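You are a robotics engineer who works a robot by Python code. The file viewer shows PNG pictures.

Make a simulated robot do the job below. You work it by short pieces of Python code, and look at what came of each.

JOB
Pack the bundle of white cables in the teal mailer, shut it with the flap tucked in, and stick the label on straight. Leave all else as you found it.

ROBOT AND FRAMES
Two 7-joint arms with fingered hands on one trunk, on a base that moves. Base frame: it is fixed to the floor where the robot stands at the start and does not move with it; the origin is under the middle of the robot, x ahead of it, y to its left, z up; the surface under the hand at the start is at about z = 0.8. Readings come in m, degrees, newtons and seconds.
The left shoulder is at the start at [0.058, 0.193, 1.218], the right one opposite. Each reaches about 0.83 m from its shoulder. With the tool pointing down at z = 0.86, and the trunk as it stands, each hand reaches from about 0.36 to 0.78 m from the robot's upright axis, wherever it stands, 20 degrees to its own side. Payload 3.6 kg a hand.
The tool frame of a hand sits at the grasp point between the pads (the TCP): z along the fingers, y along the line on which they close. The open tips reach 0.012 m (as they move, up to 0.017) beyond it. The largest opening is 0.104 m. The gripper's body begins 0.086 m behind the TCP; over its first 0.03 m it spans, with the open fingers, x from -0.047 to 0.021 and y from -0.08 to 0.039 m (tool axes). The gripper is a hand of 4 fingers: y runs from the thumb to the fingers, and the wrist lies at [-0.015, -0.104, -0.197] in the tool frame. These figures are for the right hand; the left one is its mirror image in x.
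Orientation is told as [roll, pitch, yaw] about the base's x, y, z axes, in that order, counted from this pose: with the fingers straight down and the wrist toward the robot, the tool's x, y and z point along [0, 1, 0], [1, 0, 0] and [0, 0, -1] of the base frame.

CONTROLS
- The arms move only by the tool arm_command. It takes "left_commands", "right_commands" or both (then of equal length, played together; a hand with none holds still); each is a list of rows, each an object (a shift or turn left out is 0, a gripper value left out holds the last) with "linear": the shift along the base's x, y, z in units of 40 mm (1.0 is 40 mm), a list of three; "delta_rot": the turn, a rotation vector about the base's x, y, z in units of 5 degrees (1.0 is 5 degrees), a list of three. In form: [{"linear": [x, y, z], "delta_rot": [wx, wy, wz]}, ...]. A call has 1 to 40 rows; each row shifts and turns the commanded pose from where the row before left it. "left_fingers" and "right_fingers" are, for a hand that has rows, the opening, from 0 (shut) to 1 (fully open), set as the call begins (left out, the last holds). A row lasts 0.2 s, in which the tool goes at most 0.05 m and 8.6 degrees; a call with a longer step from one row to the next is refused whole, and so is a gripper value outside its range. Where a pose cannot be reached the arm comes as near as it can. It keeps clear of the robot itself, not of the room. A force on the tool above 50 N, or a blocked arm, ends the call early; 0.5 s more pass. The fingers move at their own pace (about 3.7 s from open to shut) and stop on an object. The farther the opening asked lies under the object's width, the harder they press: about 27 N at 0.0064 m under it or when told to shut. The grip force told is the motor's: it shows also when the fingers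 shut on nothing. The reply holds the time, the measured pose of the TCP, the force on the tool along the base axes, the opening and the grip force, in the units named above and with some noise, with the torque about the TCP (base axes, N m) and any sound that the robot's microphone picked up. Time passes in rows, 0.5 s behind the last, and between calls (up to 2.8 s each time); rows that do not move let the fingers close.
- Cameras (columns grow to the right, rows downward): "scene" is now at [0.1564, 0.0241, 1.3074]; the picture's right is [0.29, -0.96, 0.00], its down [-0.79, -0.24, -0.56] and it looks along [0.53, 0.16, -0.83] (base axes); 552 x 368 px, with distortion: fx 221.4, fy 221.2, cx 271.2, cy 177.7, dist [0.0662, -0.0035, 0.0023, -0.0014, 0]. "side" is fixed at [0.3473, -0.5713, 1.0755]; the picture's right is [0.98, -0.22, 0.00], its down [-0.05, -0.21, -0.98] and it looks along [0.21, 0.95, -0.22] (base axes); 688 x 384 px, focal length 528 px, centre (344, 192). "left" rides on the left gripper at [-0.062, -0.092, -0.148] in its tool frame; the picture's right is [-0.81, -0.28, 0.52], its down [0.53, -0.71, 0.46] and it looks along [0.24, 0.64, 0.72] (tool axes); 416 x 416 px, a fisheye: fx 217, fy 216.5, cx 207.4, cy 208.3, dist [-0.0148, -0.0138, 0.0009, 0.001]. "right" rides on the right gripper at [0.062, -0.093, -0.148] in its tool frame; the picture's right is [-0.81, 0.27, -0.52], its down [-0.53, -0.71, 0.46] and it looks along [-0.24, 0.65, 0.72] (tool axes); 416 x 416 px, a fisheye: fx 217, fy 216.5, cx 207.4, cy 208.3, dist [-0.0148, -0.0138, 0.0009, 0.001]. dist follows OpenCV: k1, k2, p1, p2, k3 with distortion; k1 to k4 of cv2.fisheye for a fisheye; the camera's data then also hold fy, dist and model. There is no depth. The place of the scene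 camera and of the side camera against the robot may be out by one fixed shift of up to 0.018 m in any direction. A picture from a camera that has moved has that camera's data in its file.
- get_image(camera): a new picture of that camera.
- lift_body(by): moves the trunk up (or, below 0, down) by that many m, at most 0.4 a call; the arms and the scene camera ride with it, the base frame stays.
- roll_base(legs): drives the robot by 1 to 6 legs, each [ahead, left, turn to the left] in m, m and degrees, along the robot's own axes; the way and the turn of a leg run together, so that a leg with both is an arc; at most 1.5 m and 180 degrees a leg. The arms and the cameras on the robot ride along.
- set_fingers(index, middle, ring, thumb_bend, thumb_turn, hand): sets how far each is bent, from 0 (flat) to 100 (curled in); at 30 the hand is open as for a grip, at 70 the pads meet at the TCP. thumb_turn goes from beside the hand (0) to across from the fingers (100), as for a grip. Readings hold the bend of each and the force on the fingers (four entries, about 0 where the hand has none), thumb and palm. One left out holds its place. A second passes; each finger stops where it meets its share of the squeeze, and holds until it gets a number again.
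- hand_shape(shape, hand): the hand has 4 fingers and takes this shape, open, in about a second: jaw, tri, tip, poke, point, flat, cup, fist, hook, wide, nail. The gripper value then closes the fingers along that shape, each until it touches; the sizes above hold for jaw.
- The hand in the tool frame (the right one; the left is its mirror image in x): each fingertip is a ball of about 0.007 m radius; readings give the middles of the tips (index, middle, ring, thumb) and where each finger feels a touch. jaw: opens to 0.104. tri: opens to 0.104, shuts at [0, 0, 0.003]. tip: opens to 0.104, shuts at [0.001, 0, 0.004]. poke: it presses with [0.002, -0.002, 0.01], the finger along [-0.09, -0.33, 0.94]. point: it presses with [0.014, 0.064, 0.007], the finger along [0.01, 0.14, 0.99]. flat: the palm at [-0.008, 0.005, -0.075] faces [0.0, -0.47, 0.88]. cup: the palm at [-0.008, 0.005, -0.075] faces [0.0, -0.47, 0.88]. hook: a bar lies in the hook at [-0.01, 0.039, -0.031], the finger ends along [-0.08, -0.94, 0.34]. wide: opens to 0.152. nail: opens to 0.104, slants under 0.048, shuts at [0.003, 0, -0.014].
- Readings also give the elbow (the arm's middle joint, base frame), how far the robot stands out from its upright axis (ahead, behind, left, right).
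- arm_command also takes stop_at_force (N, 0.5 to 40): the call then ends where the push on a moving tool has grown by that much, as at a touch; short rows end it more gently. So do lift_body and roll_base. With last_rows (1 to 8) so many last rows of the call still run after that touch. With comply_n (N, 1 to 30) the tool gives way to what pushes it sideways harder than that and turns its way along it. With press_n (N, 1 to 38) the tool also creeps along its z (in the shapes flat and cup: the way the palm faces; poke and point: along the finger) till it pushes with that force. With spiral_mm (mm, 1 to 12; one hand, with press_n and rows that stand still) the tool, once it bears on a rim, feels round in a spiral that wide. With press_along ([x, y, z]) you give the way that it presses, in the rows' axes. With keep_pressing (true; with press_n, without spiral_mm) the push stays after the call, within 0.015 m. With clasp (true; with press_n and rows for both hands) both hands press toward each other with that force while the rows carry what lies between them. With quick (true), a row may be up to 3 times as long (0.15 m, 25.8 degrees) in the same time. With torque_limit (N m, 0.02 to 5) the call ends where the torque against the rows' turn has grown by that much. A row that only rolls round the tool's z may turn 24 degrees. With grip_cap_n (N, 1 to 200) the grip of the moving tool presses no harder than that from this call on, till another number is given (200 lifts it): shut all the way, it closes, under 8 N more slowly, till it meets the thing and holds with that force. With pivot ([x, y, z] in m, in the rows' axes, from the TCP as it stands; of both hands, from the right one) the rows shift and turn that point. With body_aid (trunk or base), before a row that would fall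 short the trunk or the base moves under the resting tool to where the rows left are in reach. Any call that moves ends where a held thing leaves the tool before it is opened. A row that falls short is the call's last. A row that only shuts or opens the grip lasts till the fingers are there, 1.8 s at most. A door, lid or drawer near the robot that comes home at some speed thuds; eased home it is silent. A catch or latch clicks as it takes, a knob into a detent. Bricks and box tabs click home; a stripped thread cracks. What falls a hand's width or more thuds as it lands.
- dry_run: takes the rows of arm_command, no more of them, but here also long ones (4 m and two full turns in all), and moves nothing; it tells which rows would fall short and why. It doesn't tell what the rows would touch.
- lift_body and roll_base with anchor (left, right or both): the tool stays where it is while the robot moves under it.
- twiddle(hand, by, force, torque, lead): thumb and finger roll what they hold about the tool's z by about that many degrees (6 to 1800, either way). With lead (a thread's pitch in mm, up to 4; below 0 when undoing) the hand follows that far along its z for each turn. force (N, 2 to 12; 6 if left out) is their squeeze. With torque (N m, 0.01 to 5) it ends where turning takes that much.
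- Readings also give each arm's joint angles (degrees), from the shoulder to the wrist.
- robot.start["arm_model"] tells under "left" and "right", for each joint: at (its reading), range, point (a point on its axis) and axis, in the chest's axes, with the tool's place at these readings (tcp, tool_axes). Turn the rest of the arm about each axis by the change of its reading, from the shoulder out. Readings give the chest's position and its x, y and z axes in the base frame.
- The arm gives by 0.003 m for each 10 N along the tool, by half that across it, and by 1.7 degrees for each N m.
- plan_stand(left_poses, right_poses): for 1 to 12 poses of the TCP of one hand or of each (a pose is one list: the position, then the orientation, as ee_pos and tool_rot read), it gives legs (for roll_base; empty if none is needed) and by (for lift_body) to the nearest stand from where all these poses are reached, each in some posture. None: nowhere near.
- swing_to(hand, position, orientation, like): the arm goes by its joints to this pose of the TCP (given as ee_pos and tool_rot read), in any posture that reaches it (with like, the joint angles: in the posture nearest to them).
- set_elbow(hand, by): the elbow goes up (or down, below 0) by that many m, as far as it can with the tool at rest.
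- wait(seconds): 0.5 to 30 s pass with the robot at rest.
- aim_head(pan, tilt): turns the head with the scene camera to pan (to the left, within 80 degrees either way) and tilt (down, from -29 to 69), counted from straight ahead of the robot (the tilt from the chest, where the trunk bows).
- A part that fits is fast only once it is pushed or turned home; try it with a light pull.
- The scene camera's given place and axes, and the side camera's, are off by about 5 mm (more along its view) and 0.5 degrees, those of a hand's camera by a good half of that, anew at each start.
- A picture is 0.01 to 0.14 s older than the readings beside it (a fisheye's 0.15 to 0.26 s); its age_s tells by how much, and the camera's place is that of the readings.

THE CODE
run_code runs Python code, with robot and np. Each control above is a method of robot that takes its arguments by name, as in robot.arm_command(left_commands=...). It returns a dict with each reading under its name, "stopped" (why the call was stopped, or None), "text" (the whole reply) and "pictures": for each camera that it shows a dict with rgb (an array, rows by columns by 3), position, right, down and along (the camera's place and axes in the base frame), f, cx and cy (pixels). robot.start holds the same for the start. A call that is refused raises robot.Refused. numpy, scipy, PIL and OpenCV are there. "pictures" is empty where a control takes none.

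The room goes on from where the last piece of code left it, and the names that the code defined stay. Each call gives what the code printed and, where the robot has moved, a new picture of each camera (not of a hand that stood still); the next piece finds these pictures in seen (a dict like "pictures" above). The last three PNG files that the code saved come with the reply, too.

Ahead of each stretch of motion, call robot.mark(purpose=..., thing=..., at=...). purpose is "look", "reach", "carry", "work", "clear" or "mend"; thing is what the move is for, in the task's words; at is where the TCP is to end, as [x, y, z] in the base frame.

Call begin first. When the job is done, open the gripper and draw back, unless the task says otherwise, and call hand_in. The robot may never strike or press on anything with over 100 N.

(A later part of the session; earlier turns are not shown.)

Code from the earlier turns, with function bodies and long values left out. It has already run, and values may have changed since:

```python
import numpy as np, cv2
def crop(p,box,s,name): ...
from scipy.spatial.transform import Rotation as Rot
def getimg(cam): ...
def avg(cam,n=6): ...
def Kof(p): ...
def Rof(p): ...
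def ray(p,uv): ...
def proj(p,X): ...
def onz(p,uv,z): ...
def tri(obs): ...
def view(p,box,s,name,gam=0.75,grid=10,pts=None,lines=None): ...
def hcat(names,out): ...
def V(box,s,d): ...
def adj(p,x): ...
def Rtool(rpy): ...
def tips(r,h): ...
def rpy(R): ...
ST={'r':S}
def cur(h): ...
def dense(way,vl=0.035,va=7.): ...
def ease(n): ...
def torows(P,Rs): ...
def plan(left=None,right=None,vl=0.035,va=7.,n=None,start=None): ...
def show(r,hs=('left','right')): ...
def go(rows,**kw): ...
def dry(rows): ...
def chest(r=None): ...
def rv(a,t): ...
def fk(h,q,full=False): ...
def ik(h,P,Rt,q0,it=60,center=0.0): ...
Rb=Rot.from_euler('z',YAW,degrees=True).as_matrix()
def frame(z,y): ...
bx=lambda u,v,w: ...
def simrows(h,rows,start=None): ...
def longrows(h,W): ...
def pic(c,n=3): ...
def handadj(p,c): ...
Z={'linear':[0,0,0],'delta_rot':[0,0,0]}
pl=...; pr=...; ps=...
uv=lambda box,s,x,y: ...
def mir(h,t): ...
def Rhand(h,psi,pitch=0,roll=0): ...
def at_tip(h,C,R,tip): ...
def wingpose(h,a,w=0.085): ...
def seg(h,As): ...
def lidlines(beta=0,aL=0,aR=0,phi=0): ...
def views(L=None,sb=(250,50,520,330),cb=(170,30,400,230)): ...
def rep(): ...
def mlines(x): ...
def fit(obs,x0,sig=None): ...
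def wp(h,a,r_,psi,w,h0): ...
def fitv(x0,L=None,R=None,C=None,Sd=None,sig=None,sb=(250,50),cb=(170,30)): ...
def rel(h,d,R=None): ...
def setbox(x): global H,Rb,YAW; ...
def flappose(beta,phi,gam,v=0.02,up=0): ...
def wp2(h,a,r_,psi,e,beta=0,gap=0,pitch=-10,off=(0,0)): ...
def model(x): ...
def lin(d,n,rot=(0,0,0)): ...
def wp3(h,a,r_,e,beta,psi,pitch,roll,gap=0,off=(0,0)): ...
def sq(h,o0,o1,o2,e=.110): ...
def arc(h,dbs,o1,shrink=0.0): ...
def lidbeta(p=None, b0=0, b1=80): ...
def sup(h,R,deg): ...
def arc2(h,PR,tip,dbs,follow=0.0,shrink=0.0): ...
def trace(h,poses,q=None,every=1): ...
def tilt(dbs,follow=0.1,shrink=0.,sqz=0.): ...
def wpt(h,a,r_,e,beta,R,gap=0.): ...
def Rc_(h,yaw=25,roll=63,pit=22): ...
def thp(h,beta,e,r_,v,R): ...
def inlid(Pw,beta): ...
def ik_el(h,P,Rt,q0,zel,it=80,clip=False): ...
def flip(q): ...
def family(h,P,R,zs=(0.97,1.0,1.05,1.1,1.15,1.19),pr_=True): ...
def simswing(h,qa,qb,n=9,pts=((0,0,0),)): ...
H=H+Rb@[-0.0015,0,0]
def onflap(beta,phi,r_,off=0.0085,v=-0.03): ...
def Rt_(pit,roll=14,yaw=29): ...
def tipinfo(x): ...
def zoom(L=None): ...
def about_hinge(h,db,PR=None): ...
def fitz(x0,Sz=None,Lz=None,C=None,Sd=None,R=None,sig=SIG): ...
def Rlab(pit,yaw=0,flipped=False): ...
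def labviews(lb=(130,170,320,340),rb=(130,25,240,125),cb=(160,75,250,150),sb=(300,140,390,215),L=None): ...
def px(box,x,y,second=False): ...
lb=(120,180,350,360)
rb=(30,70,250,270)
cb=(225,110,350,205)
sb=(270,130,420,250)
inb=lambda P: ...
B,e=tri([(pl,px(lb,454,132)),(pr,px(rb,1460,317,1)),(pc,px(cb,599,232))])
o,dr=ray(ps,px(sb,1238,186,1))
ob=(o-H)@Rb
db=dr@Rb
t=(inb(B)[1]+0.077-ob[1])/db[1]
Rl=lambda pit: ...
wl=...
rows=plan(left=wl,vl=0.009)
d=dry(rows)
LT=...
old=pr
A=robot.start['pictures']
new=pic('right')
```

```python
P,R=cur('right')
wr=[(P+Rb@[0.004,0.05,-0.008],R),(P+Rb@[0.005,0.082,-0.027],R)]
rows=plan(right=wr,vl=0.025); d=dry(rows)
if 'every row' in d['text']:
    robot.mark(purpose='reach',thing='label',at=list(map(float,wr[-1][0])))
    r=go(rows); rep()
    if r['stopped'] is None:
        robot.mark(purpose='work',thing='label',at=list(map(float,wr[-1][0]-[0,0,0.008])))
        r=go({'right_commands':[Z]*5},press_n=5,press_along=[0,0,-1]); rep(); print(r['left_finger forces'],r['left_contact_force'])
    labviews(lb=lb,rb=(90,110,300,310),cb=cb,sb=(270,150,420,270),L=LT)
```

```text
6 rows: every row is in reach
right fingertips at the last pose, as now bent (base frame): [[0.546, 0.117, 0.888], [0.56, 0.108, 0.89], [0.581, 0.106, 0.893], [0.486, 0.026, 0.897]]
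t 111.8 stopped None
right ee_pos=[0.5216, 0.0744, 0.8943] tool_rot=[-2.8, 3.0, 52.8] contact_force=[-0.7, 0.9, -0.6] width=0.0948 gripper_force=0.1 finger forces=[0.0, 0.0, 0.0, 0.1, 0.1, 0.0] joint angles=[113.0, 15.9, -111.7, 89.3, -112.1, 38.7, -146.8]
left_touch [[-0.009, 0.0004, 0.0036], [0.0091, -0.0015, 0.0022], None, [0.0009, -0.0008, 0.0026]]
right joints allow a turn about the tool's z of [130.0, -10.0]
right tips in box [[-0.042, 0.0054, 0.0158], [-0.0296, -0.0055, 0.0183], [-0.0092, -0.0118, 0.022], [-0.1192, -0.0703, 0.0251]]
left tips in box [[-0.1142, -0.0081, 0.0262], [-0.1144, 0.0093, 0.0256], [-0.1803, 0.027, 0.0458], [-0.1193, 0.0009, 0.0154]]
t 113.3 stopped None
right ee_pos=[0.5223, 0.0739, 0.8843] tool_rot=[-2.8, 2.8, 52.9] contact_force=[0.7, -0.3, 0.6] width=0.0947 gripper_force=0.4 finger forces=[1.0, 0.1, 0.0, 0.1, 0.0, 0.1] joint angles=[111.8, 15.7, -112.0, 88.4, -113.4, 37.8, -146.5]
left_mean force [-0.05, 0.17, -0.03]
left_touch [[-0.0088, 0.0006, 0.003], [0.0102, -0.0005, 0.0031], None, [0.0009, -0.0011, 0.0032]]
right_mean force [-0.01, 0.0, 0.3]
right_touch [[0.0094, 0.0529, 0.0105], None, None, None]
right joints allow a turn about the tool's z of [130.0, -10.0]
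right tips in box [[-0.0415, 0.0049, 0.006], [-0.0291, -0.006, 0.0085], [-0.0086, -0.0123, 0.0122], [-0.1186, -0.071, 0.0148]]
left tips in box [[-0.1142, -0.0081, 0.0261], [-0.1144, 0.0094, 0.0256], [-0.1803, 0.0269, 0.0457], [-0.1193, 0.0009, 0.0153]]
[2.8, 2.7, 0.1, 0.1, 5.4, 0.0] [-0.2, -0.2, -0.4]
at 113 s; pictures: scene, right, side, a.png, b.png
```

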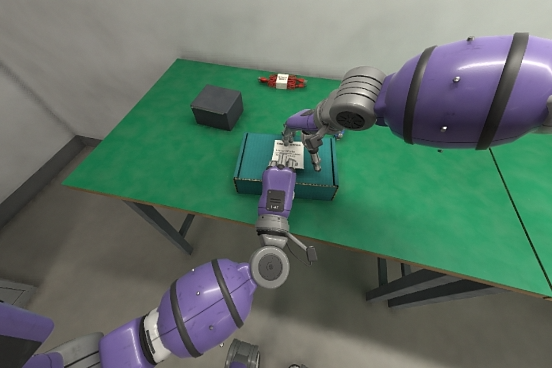

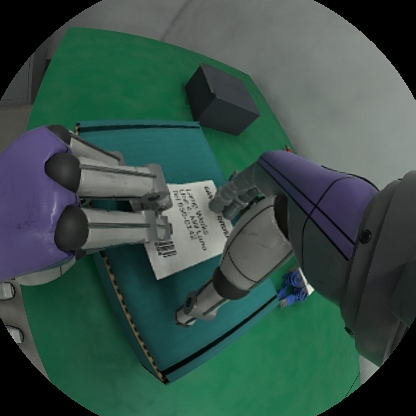

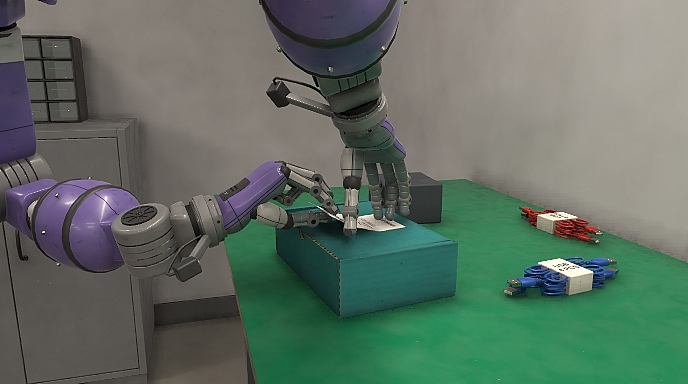

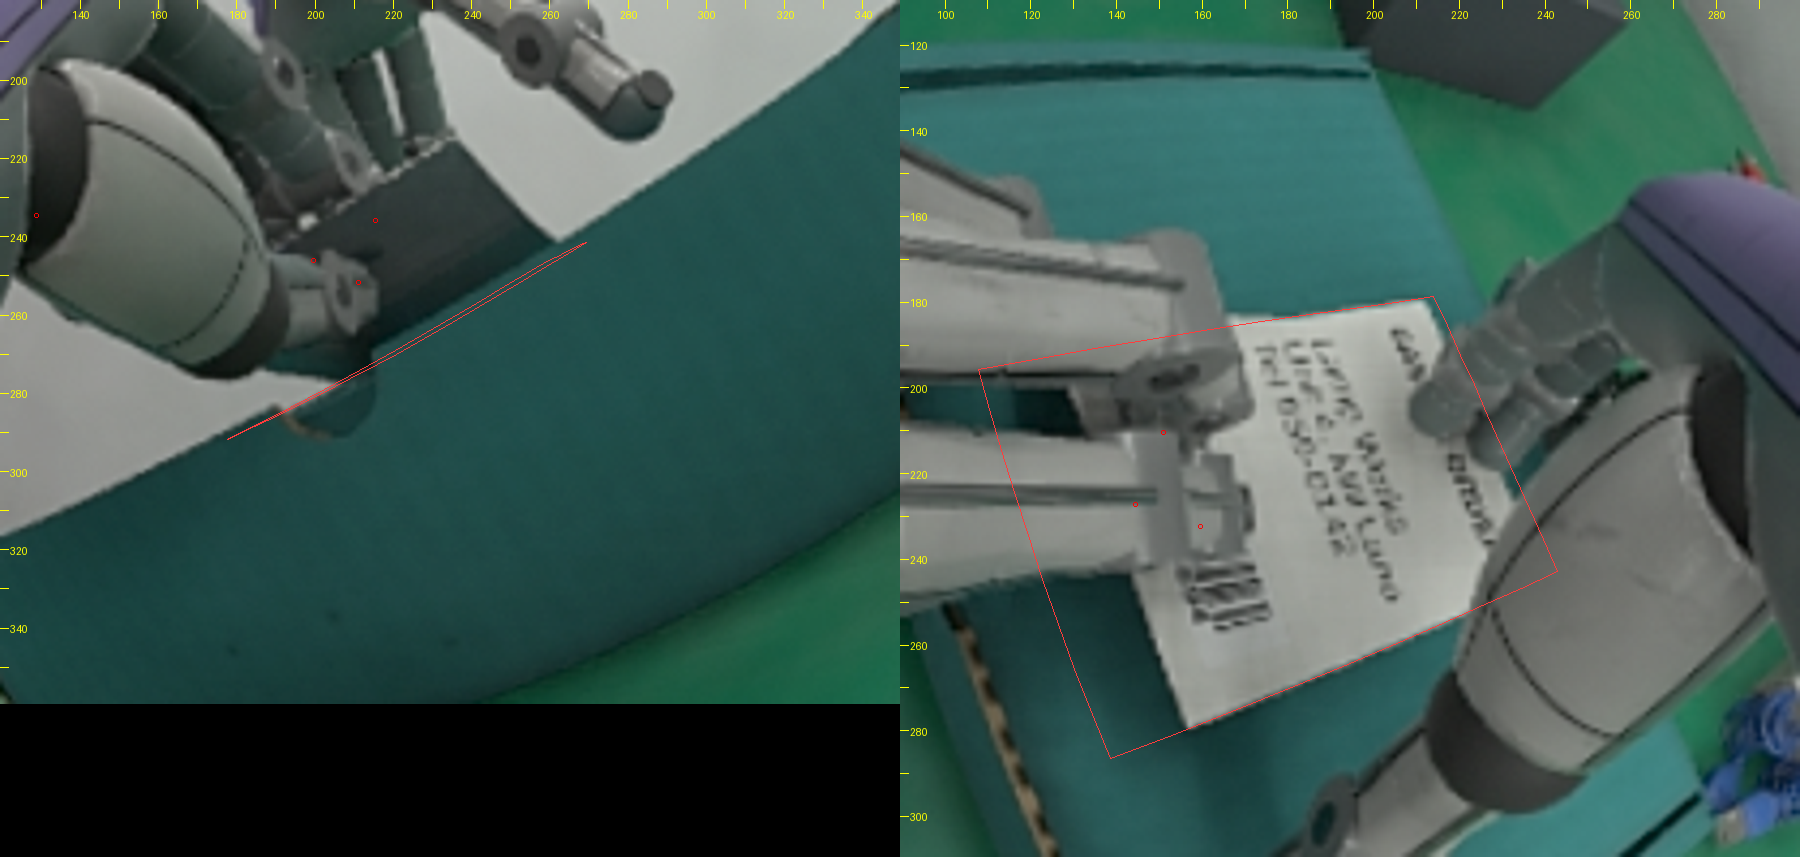

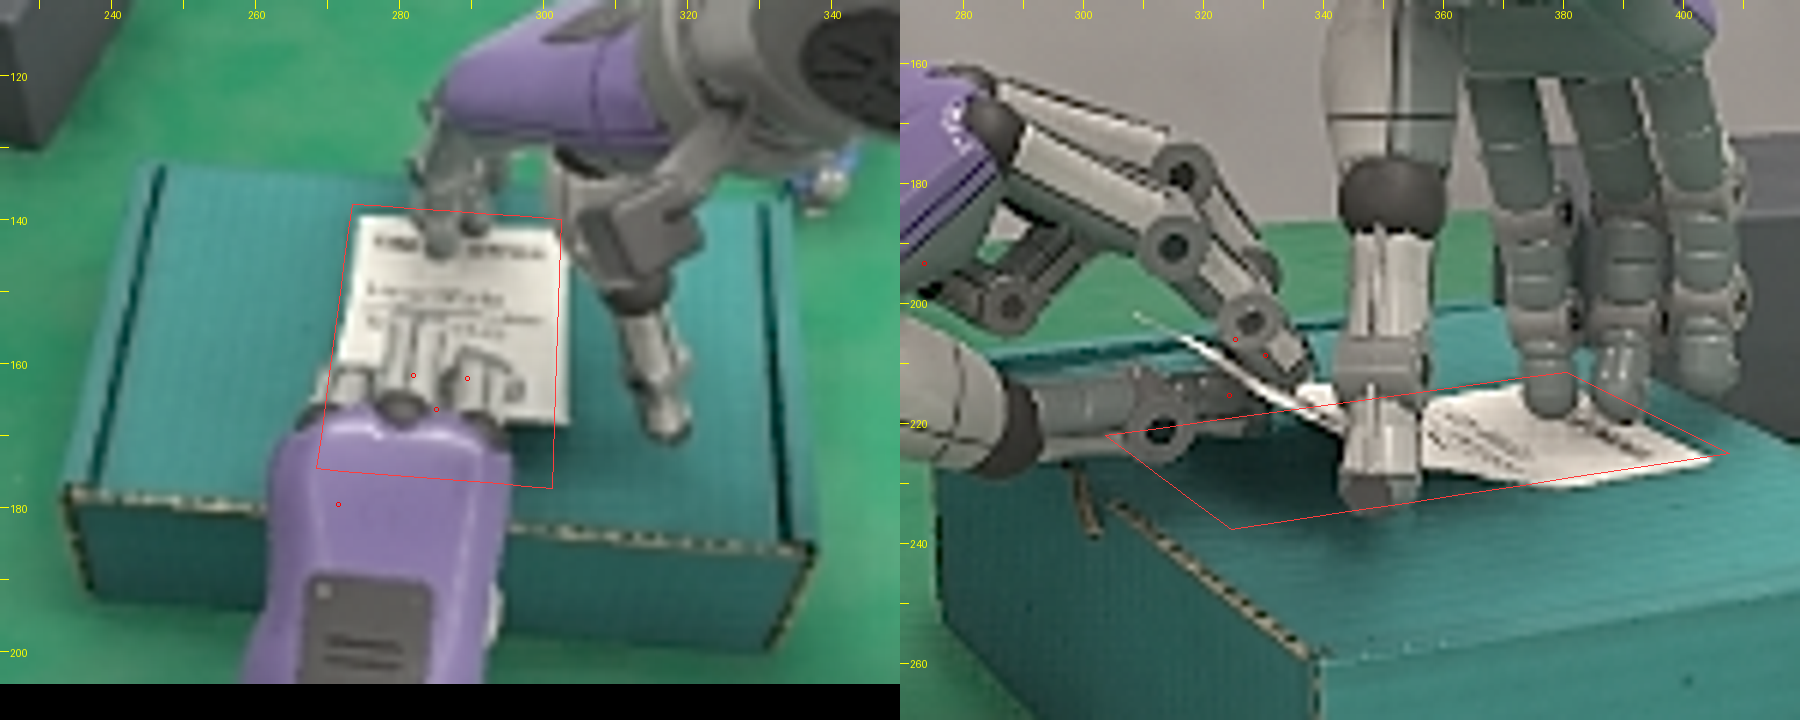

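```python
r=go({'right_commands':lin([0,0,-0.0035],1)}); rep()
if 2<r['right_finger forces'][0]+r['right_finger forces'][1]<20:
    rows={'left_commands':lin([0,0,0.004],2)+lin(Rb@[-0.012,0,0.004],1)+lin(Rb@[-0.018,0.004,0.003],1)+lin(Rb@[-0.016,0.018,0.001],1)+lin(Rb@[-0.008,0.028,-0.004],1)+lin(Rb@[0.0,0.022,-0.012],1)}
    d=dry(rows)
    if 'every row' in d['text']:
        robot.mark(purpose='clear',thing='label',at=list(map(float,bx(-.172,0.073,0.018))))
        r=go(rows,left_fingers=0.36); rep(); print(r['left_fingertips'],r['right_finger forces'])
labviews(lb=(120,150,400,400),rb=(70,110,290,330),cb=cb,sb=(250,150,420,270),L=LT)
```

```text
t 114.0 stopped None
right ee_pos=[0.5206, 0.0755, 0.8832] tool_rot=[-2.8, 2.4, 53.0] contact_force=[-1.4, 0.1, 6.0] width=0.0955 gripper_force=2.7 finger forces=[0.0, 6.0, 0.0, 0.1, 0.0, 0.0] joint angles=[111.6, 15.7, -111.9, 88.5, -114.0, 37.4, -146.2]
left_touch [[-0.0086, -0.0001, 0.0046], [0.0102, -0.0015, 0.0027], None, [0.0004, -0.0015, 0.0028]]
right_touch [None, [-0.0084, 0.0491, 0.0122], None, None]
right joints allow a turn about the tool's z of [130.0, -10.0]
right tips in box [[-0.0412, 0.0079, 0.0059], [-0.0294, -0.0065, 0.0069], [-0.01, -0.0103, 0.0115], [-0.1198, -0.0692, 0.0133]]
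left tips in box [[-0.1143, -0.0079, 0.026], [-0.1145, 0.0095, 0.0255], [-0.1804, 0.027, 0.0456], [-0.1194, 0.001, 0.0152]]
7 rows: every row is in reach
left fingertips at the last pose, as now bent (base frame): [[0.411, 0.148, 0.891], [0.408, 0.166, 0.891], [0.339, 0.17, 0.912], [0.404, 0.157, 0.881]]
t 115.9 stopped None
left ee_pos=[0.402, 0.1545, 0.8861] tool_rot=[1.8, -66.1, 8.9] contact_force=[0.7, 0.2, 0.0] width=0.0417 gripper_force=0.1 finger forces=[0.0, 0.1, 0.1, 0.0, 0.6, 0.1] joint angles=[3.9, 29.3, -40.0, 114.8, 77.0, 60.5, -72.0]
left_touch [None, None, None, [-0.0013, -0.0294, -0.0102]]
right_touch [[0.0096, 0.054, 0.0112], [-0.0056, 0.041, 0.0122], None, None]
left joints allow a turn about the tool's z of [90.0, -60.0]
right tips in box [[-0.0383, 0.0063, 0.0065], [-0.0352, -0.0122, 0.0079], [-0.0079, -0.0124, 0.0124], [-0.1177, -0.0714, 0.0144]]
left tips in box [[-0.1604, 0.0626, 0.037], [-0.1605, 0.0802, 0.037], [-0.2273, 0.0976, 0.0315], [-0.1845, 0.0713, -0.0157]]
[[-0.0087, 0.0259, 0.004], [0.0089, 0.0255, 0.0037], [0.0251, -0.0069, -0.0553], [-0.0011, -0.0323, 0.0032]] [1.2, 3.9, 0.0, 0.0, 0.1, 0.0]
at 116 s; pictures: scene, left, side, a.png, b.png
```

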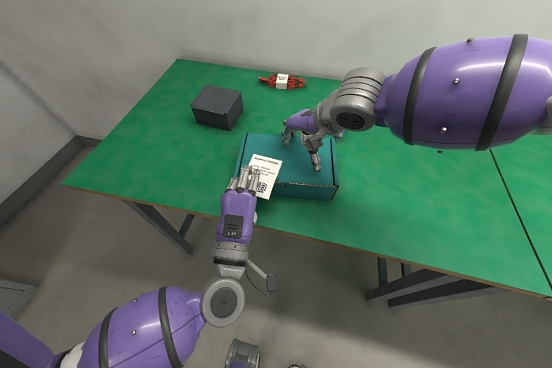

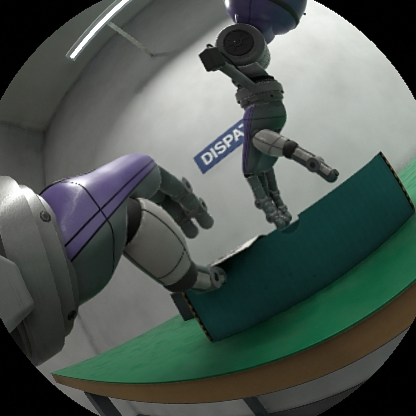

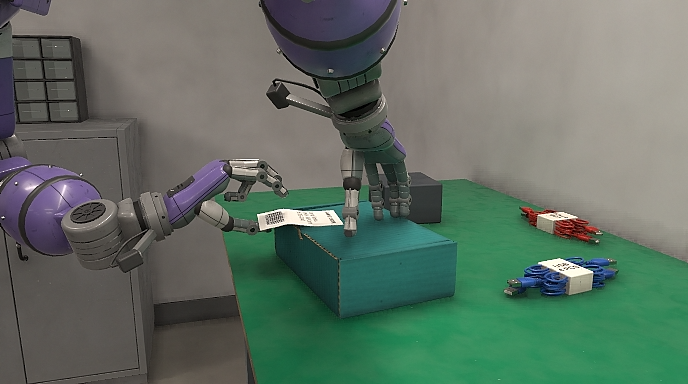

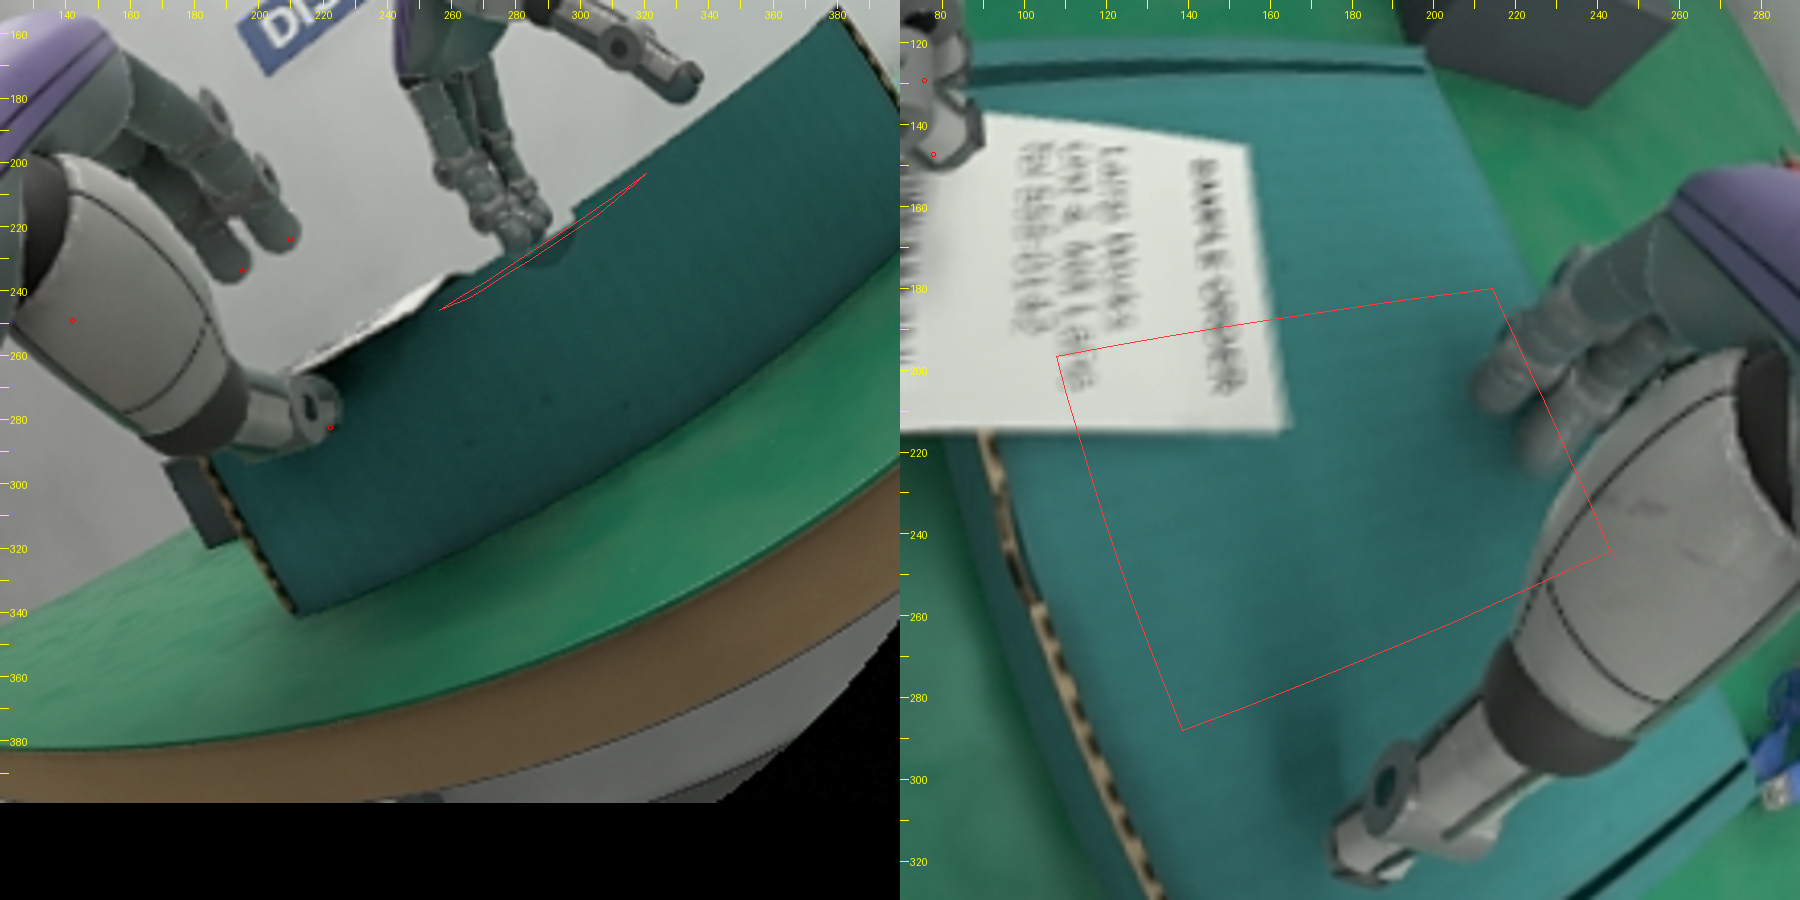

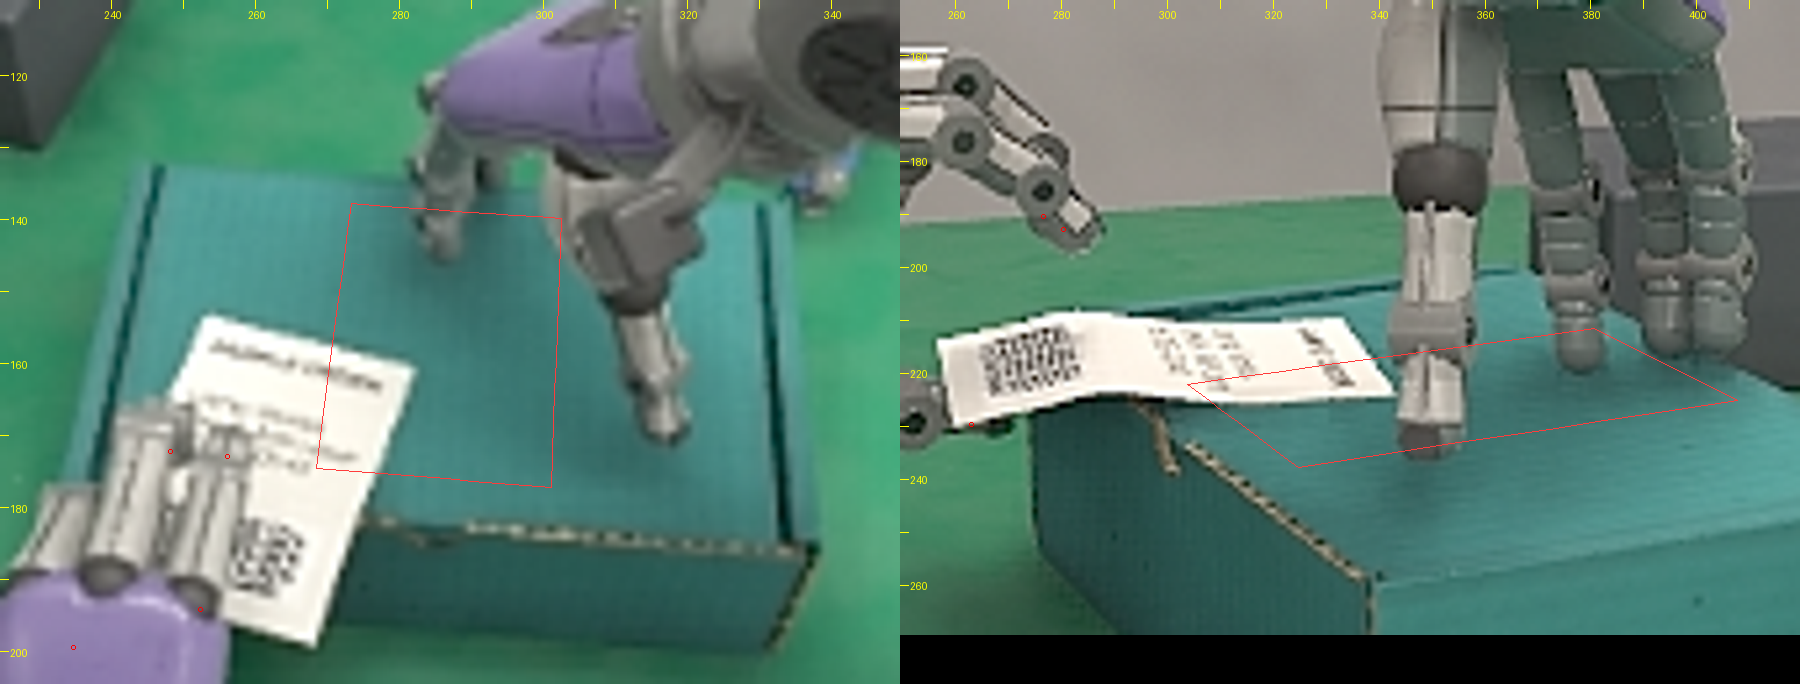

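```python
rb2=(70,110,290,330);sb2=(250,150,420,270)
c1,e=tri([(pr,px(rb2,1249,145,1)),(pc,px(cb,203,315)),(ps,px(sb2,1343,318,1))]);print('far left',inb(c1),e)
c2,e=tri([(pr,px(rb2,1290,431,1)),(pc,px(cb,417,369)),(ps,px(sb2,1400,396,1))]);print('far right',inb(c2),e)
c3,e=tri([(pc,px(cb,317,648)),(ps,px(sb2,952,428,1))]);print('near right',inb(c3),e)
print('yaw right edge',np.degrees(np.arctan2(*(inb(c2)-inb(c3))[[1,0]])),'far edge',np.degrees(np.arctan2(-(inb(c1)-inb(c2))[0],(inb(c1)-inb(c2))[1])),np.linalg.norm(c1-c2),np.linalg.norm(c2-c3))
P,R=cur('left'); print('TCP',inb(P),'touch',inb(P+R@np.array(ST['r']['left_touch'][3])))
P,R=cur('right'); print('right touch',[inb(P+R@np.array(t)) for t in ST['r']['right_touch'] if t])
print(ST['r']['text'])
view(ps,(215,180,355,255),11,'a.png',gam=1,pts=tips(ST['r'],'left')); view(pr,(0,90,200,260),7,'b.png',gam=1); view(pl,(160,200,300,310),10,'c.png')
```

```text
far left [-0.0716  0.0878 -0.0022] [np.float64(2.0), np.float64(1.3), np.float64(1.1)]
far right [-0.0878  0.0107 -0.0034] [np.float64(2.3), np.float64(1.9), np.float64(1.0)]
near right [-0.2007  0.0314 -0.0039] [np.float64(0.5), np.float64(0.5)]
yaw right edge -10.389676127872445 far edge -11.86618470110089 0.07880975720398435 0.1147922980009837
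TCP [-0.1744  0.0718  0.0151] touch [-0.1956  0.0711 -0.0077]
right touch [array([-0.0377,  0.0108, -0.0008]), array([-0.0374, -0.0092, -0.0005])]
time_s: 115.9
left_ee_pos: [0.402, 0.1545, 0.8861]
left_tool_rot: [1.8, -66.1, 8.9]
left_contact_force: [0.7, 0.2, 0.0]
left_ft_torque: [-0.02, -0.02, 0.01]
left_width: 0.0417
left_gripper_force: 0.1
left_shape: tri
left_bend: [55.0, 56.0, 95.0, 52.0, 100.0]
left_finger forces: [0.0, 0.1, 0.1, 0.0, 0.6, 0.1]
left_fingertips: [[-0.0087, 0.0259, 0.004], [0.0089, 0.0255, 0.0037], [0.0251, -0.0069, -0.0553], [-0.0011, -0.0323, 0.0032]]
left_touch: [-, -, -, [-0.0013, -0.0294, -0.0102]]
left_joint angles: [3.9, 29.3, -40.0, 114.8, 77.0, 60.5, -72.0]
left_elbow: [-0.0151, 0.3296, 0.9439]
right_ee_pos: [0.5231, 0.0738, 0.8842]
right_tool_rot: [-2.8, 2.5, 53.0]
right_contact_force: [-0.5, -1.0, 5.3]
right_ft_torque: [0.14, -0.12, -0.01]
right_width: 0.0961
right_gripper_force: 3.0
right_shape: fingers
right_bend: [37.0, 44.0, 30.0, 34.0, 97.0]
right_finger forces: [1.2, 3.9, 0.0, 0.0, 0.1, 0.0]
right_fingertips: [[0.0063, 0.0503, 0.0042], [-0.0097, 0.0403, 0.004], [-0.0282, 0.0604, -0.0005], [0.0006, -0.0609, 0.0014]]
right_touch: [[0.0096, 0.054, 0.0112], [-0.0056, 0.041, 0.0122], -, -]
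right_joint angles: [111.6, 15.7, -112.0, 88.4, -113.8, 37.5, -146.5]
right_elbow: [0.3676, -0.2521, 1.1956]
left joints allow a turn about the tool's z of: [90.0, -60.0]
trunk travel left (down, up): [-0.447, 0.089]
robot x, y, heading: [0.0059, 0.0017, 0.1]
stands out: [0.594, 0.26, 0.403, 0.322]
chest position: [0.0397, -0.0012, 1.2261]
chest axes: [[0.9168, 0.0, -0.3994], [0.0001, 1.0, 0.0002], [0.3994, -0.0002, 0.9168]]
head pan, tilt: [16.9, 56.2]
at 116 s; pictures: a.png, b.png, c.png
```

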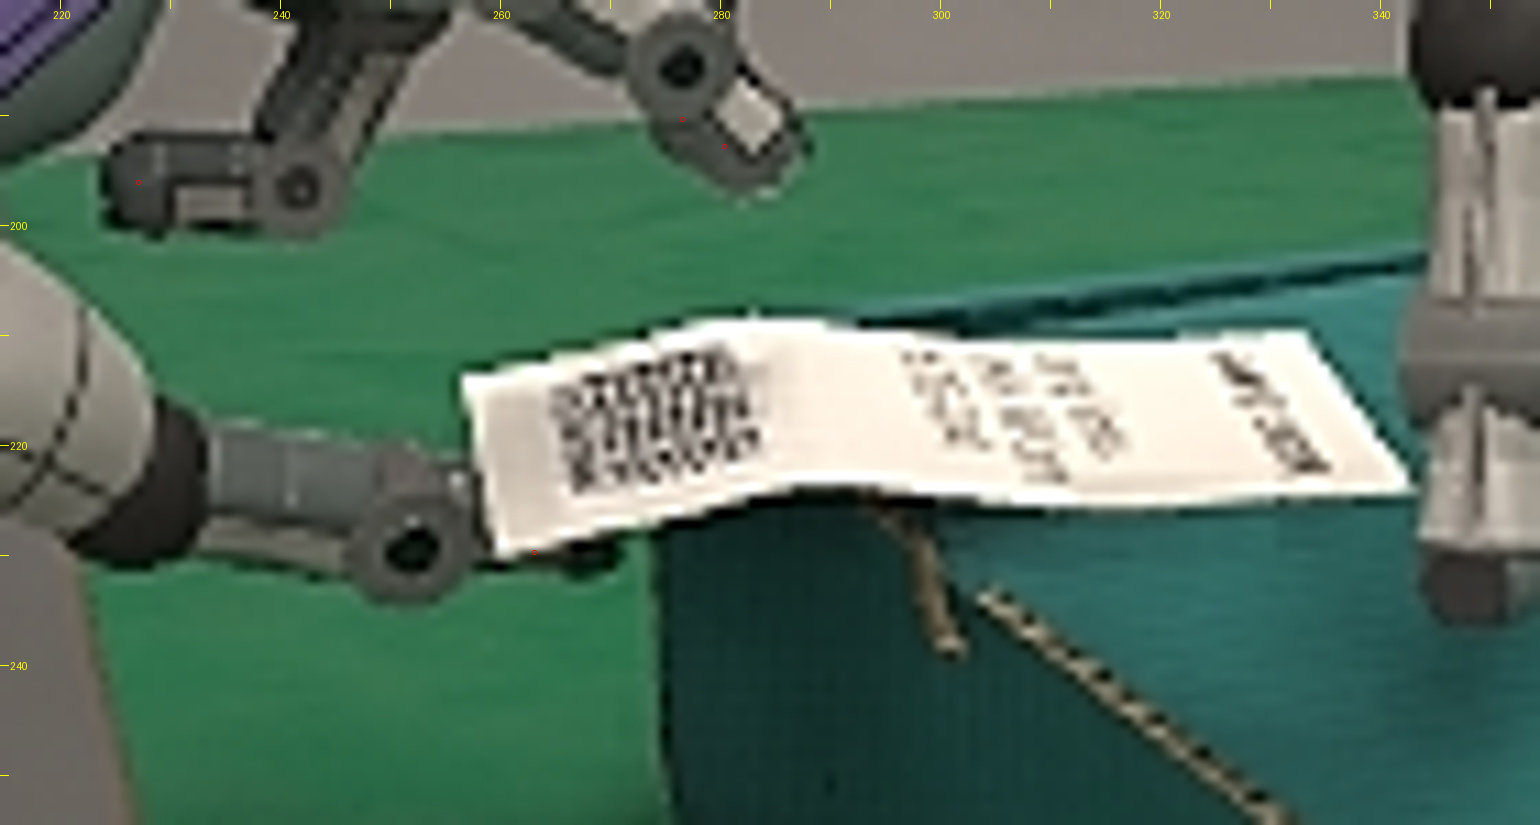

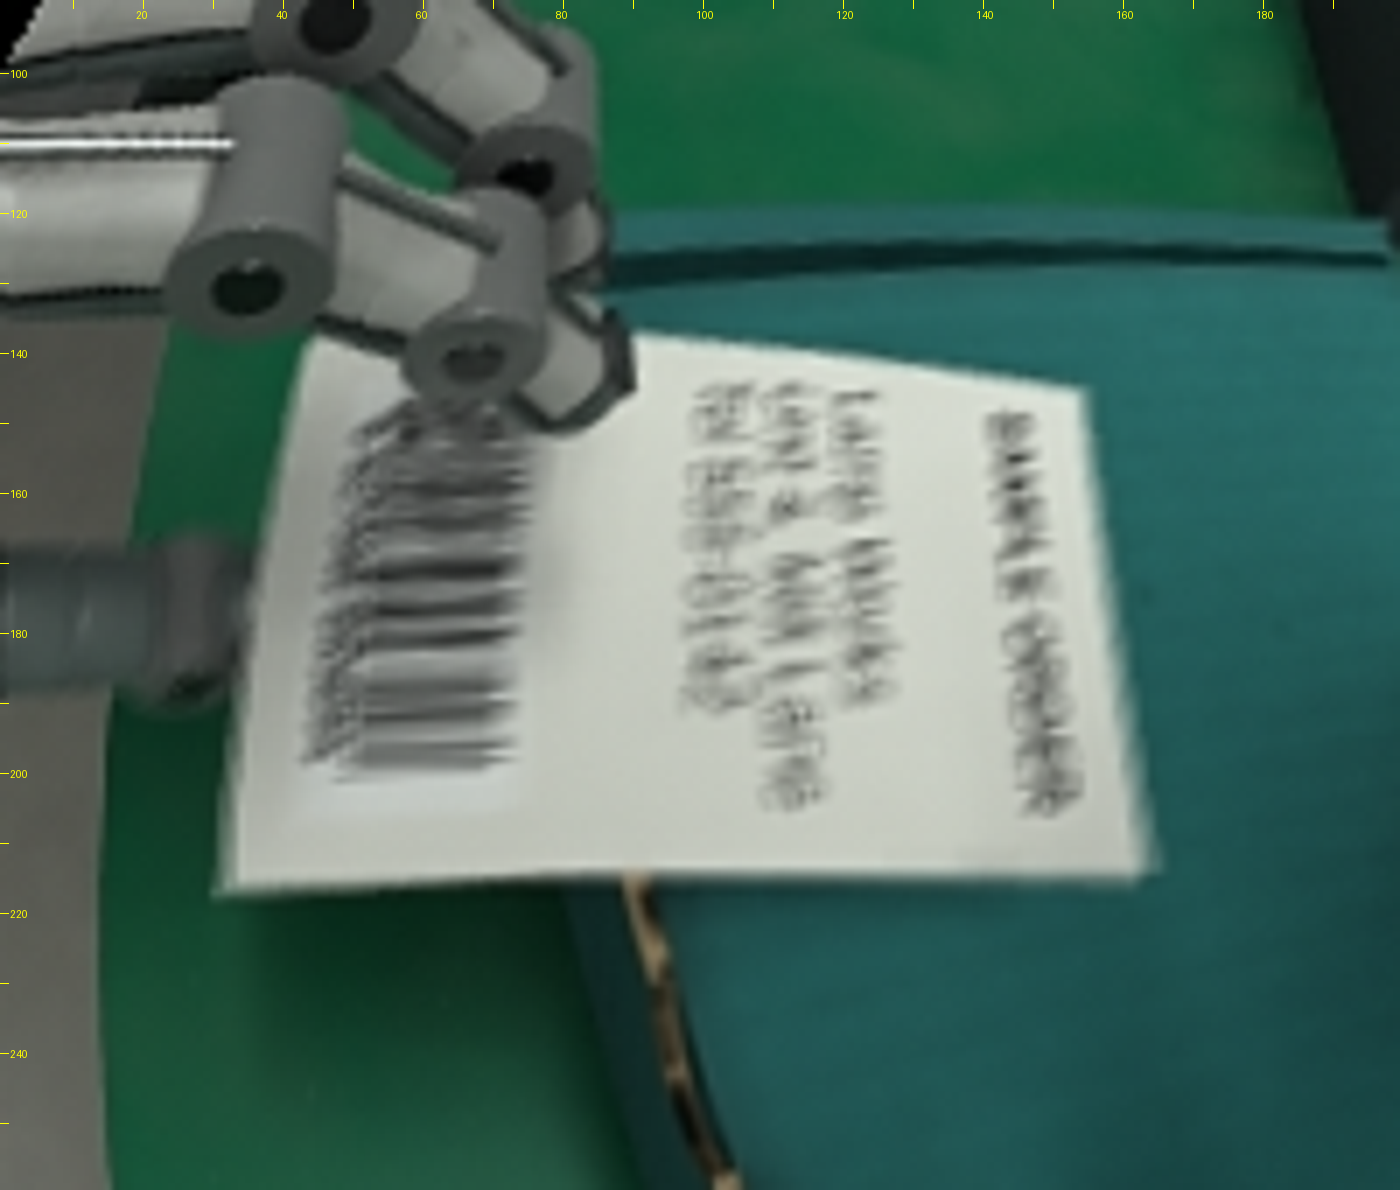

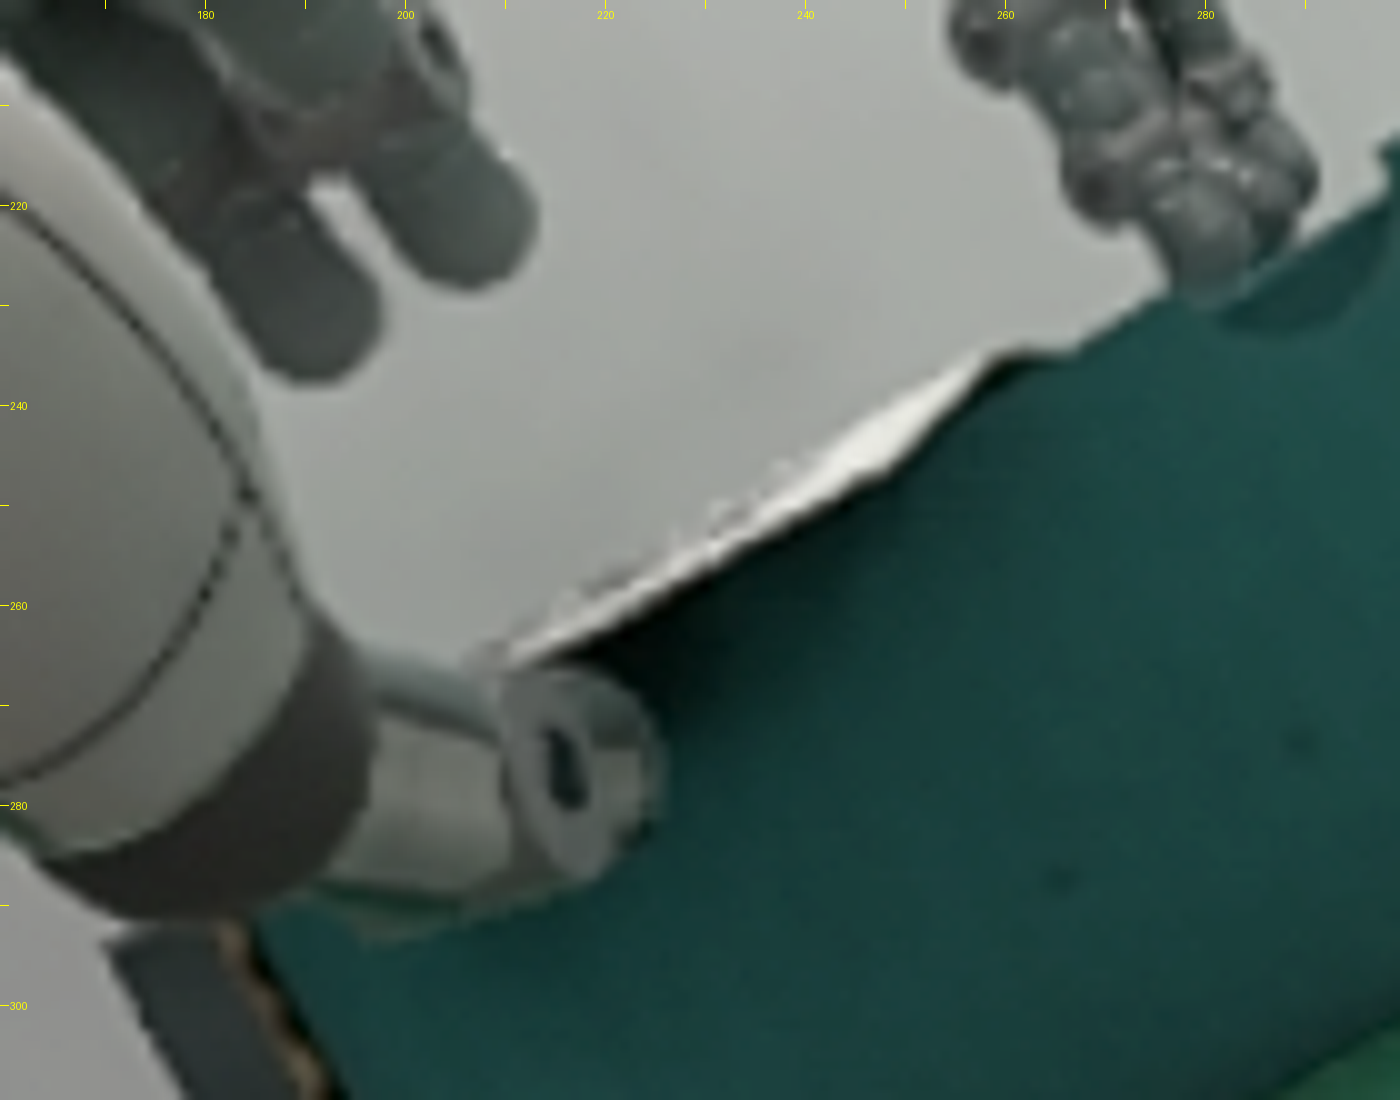

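```python
Rm=Rb@Rlab(24,-11)
tl=np.array([0,-0.0315,0.003]); Pth=tips(ST['r'],'left')[3]
Pm=Pth-Rm@tl+Rb@np.array([-0.006,0.001,0.0])
P,R=cur('right')
RPk=Rhand('right',42,-12,0); PK=np.array([0.002,-0.002,0.01])
wr=[(P+Rb@[0.004,-0.005,0.02],R),at_tip('right',(-0.065,-0.085,0.05),RPk,PK)]
rows=plan(left=[(Pm,Rm)],right=wr,n=6)
for k in rows: rows[k]=rows[k]+[Z]*5
d=dry(rows)
print(robot.dry_run(**plan(right=wr+[at_tip('right',(-0.06,0,0.02),RPk,PK),at_tip('right',(-0.02,0.025,-0.003),RPk,PK),at_tip('right',(-0.02,-0.025,-0.003),RPk,PK),at_tip('right',(-0.13,0,-0.005),RPk,PK)]))['text'][:150])
if 'every row' in d['text']:
    robot.mark(purpose='mend',thing='label',at=list(map(float,Pm)))
    r=go(rows,left_fingers=0.0); rep(); print(r['left_fingertips'])
    labviews(lb=(120,150,400,400),rb=(0,60,260,320),cb=cb,sb=(230,150,400,270),L=LT)
```

```text
11 rows: every row is in reach
left fingertips at the last pose, as now bent (base frame): [[0.413, 0.144, 0.909], [0.413, 0.162, 0.908], [0.346, 0.178, 0.903], [0.391, 0.153, 0.861]]
right fingertips at the last pose, as now bent (base frame): [[0.564, 0.061, 0.933], [0.588, 0.063, 0.938], [0.598, 0.052, 0.94], [0.505, -0.026, 0.914]]
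every row is in reach
right fingertips at the last pose, as now bent (base frame): [[0.483, 0.132, 0.878], [0.507, 0.134, 0.883], [0.518, 0.123, 0.885
t 119.1 stopped None
left ee_pos=[0.3992, 0.1541, 0.8875] tool_rot=[0.4, -65.9, 0.3] contact_force=[-0.3, 0.3, 0.4] width=0.0003 gripper_force=8.4 finger forces=[2.9, 4.3, 0.0, 0.0, 2.7, 0.0] joint angles=[3.6, 37.6, -40.4, 116.6, 76.6, 55.6, -63.7]
right ee_pos=[0.5423, 0.0192, 0.9266] tool_rot=[-0.4, -11.4, 53.7] contact_force=[-0.3, -0.5, 0.1] width=0.0954 gripper_force=0.1 finger forces=[0.1, 0.0, 0.0, 0.0, 0.0, 0.1] joint angles=[111.5, 32.9, -108.9, 98.2, -118.9, 24.6, -149.6]
left_mean force [0.03, 0.03, -0.01]
left_touch [[-0.0087, -0.0023, 0.0042], [0.0082, -0.0016, 0.0047], None, [0.0008, -0.0032, 0.004]]
right_mean force [-0.22, 0.04, 0.06]
left joints allow a turn about the tool's z of [90.0, -80.0]
right joints allow a turn about the tool's z of [240.0, 0.0]
right tips in box [[-0.0316, -0.0513, 0.0617], [-0.0211, -0.0646, 0.0617], [-0.0011, -0.0699, 0.0682], [-0.1082, -0.1282, 0.0422]]
left tips in box [[-0.1733, 0.0628, 0.0178], [-0.1711, 0.0785, 0.0174], [-0.2264, 0.1068, 0.0332], [-0.1781, 0.0727, 0.0067]]
[[-0.0083, 0.0035, 0.0045], [0.0076, 0.0028, 0.004], [0.025, -0.0072, -0.0569], [0.0005, -0.0093, 0.0031]]
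at 119 s; pictures: scene, right, left, side, a.png, b.png
```

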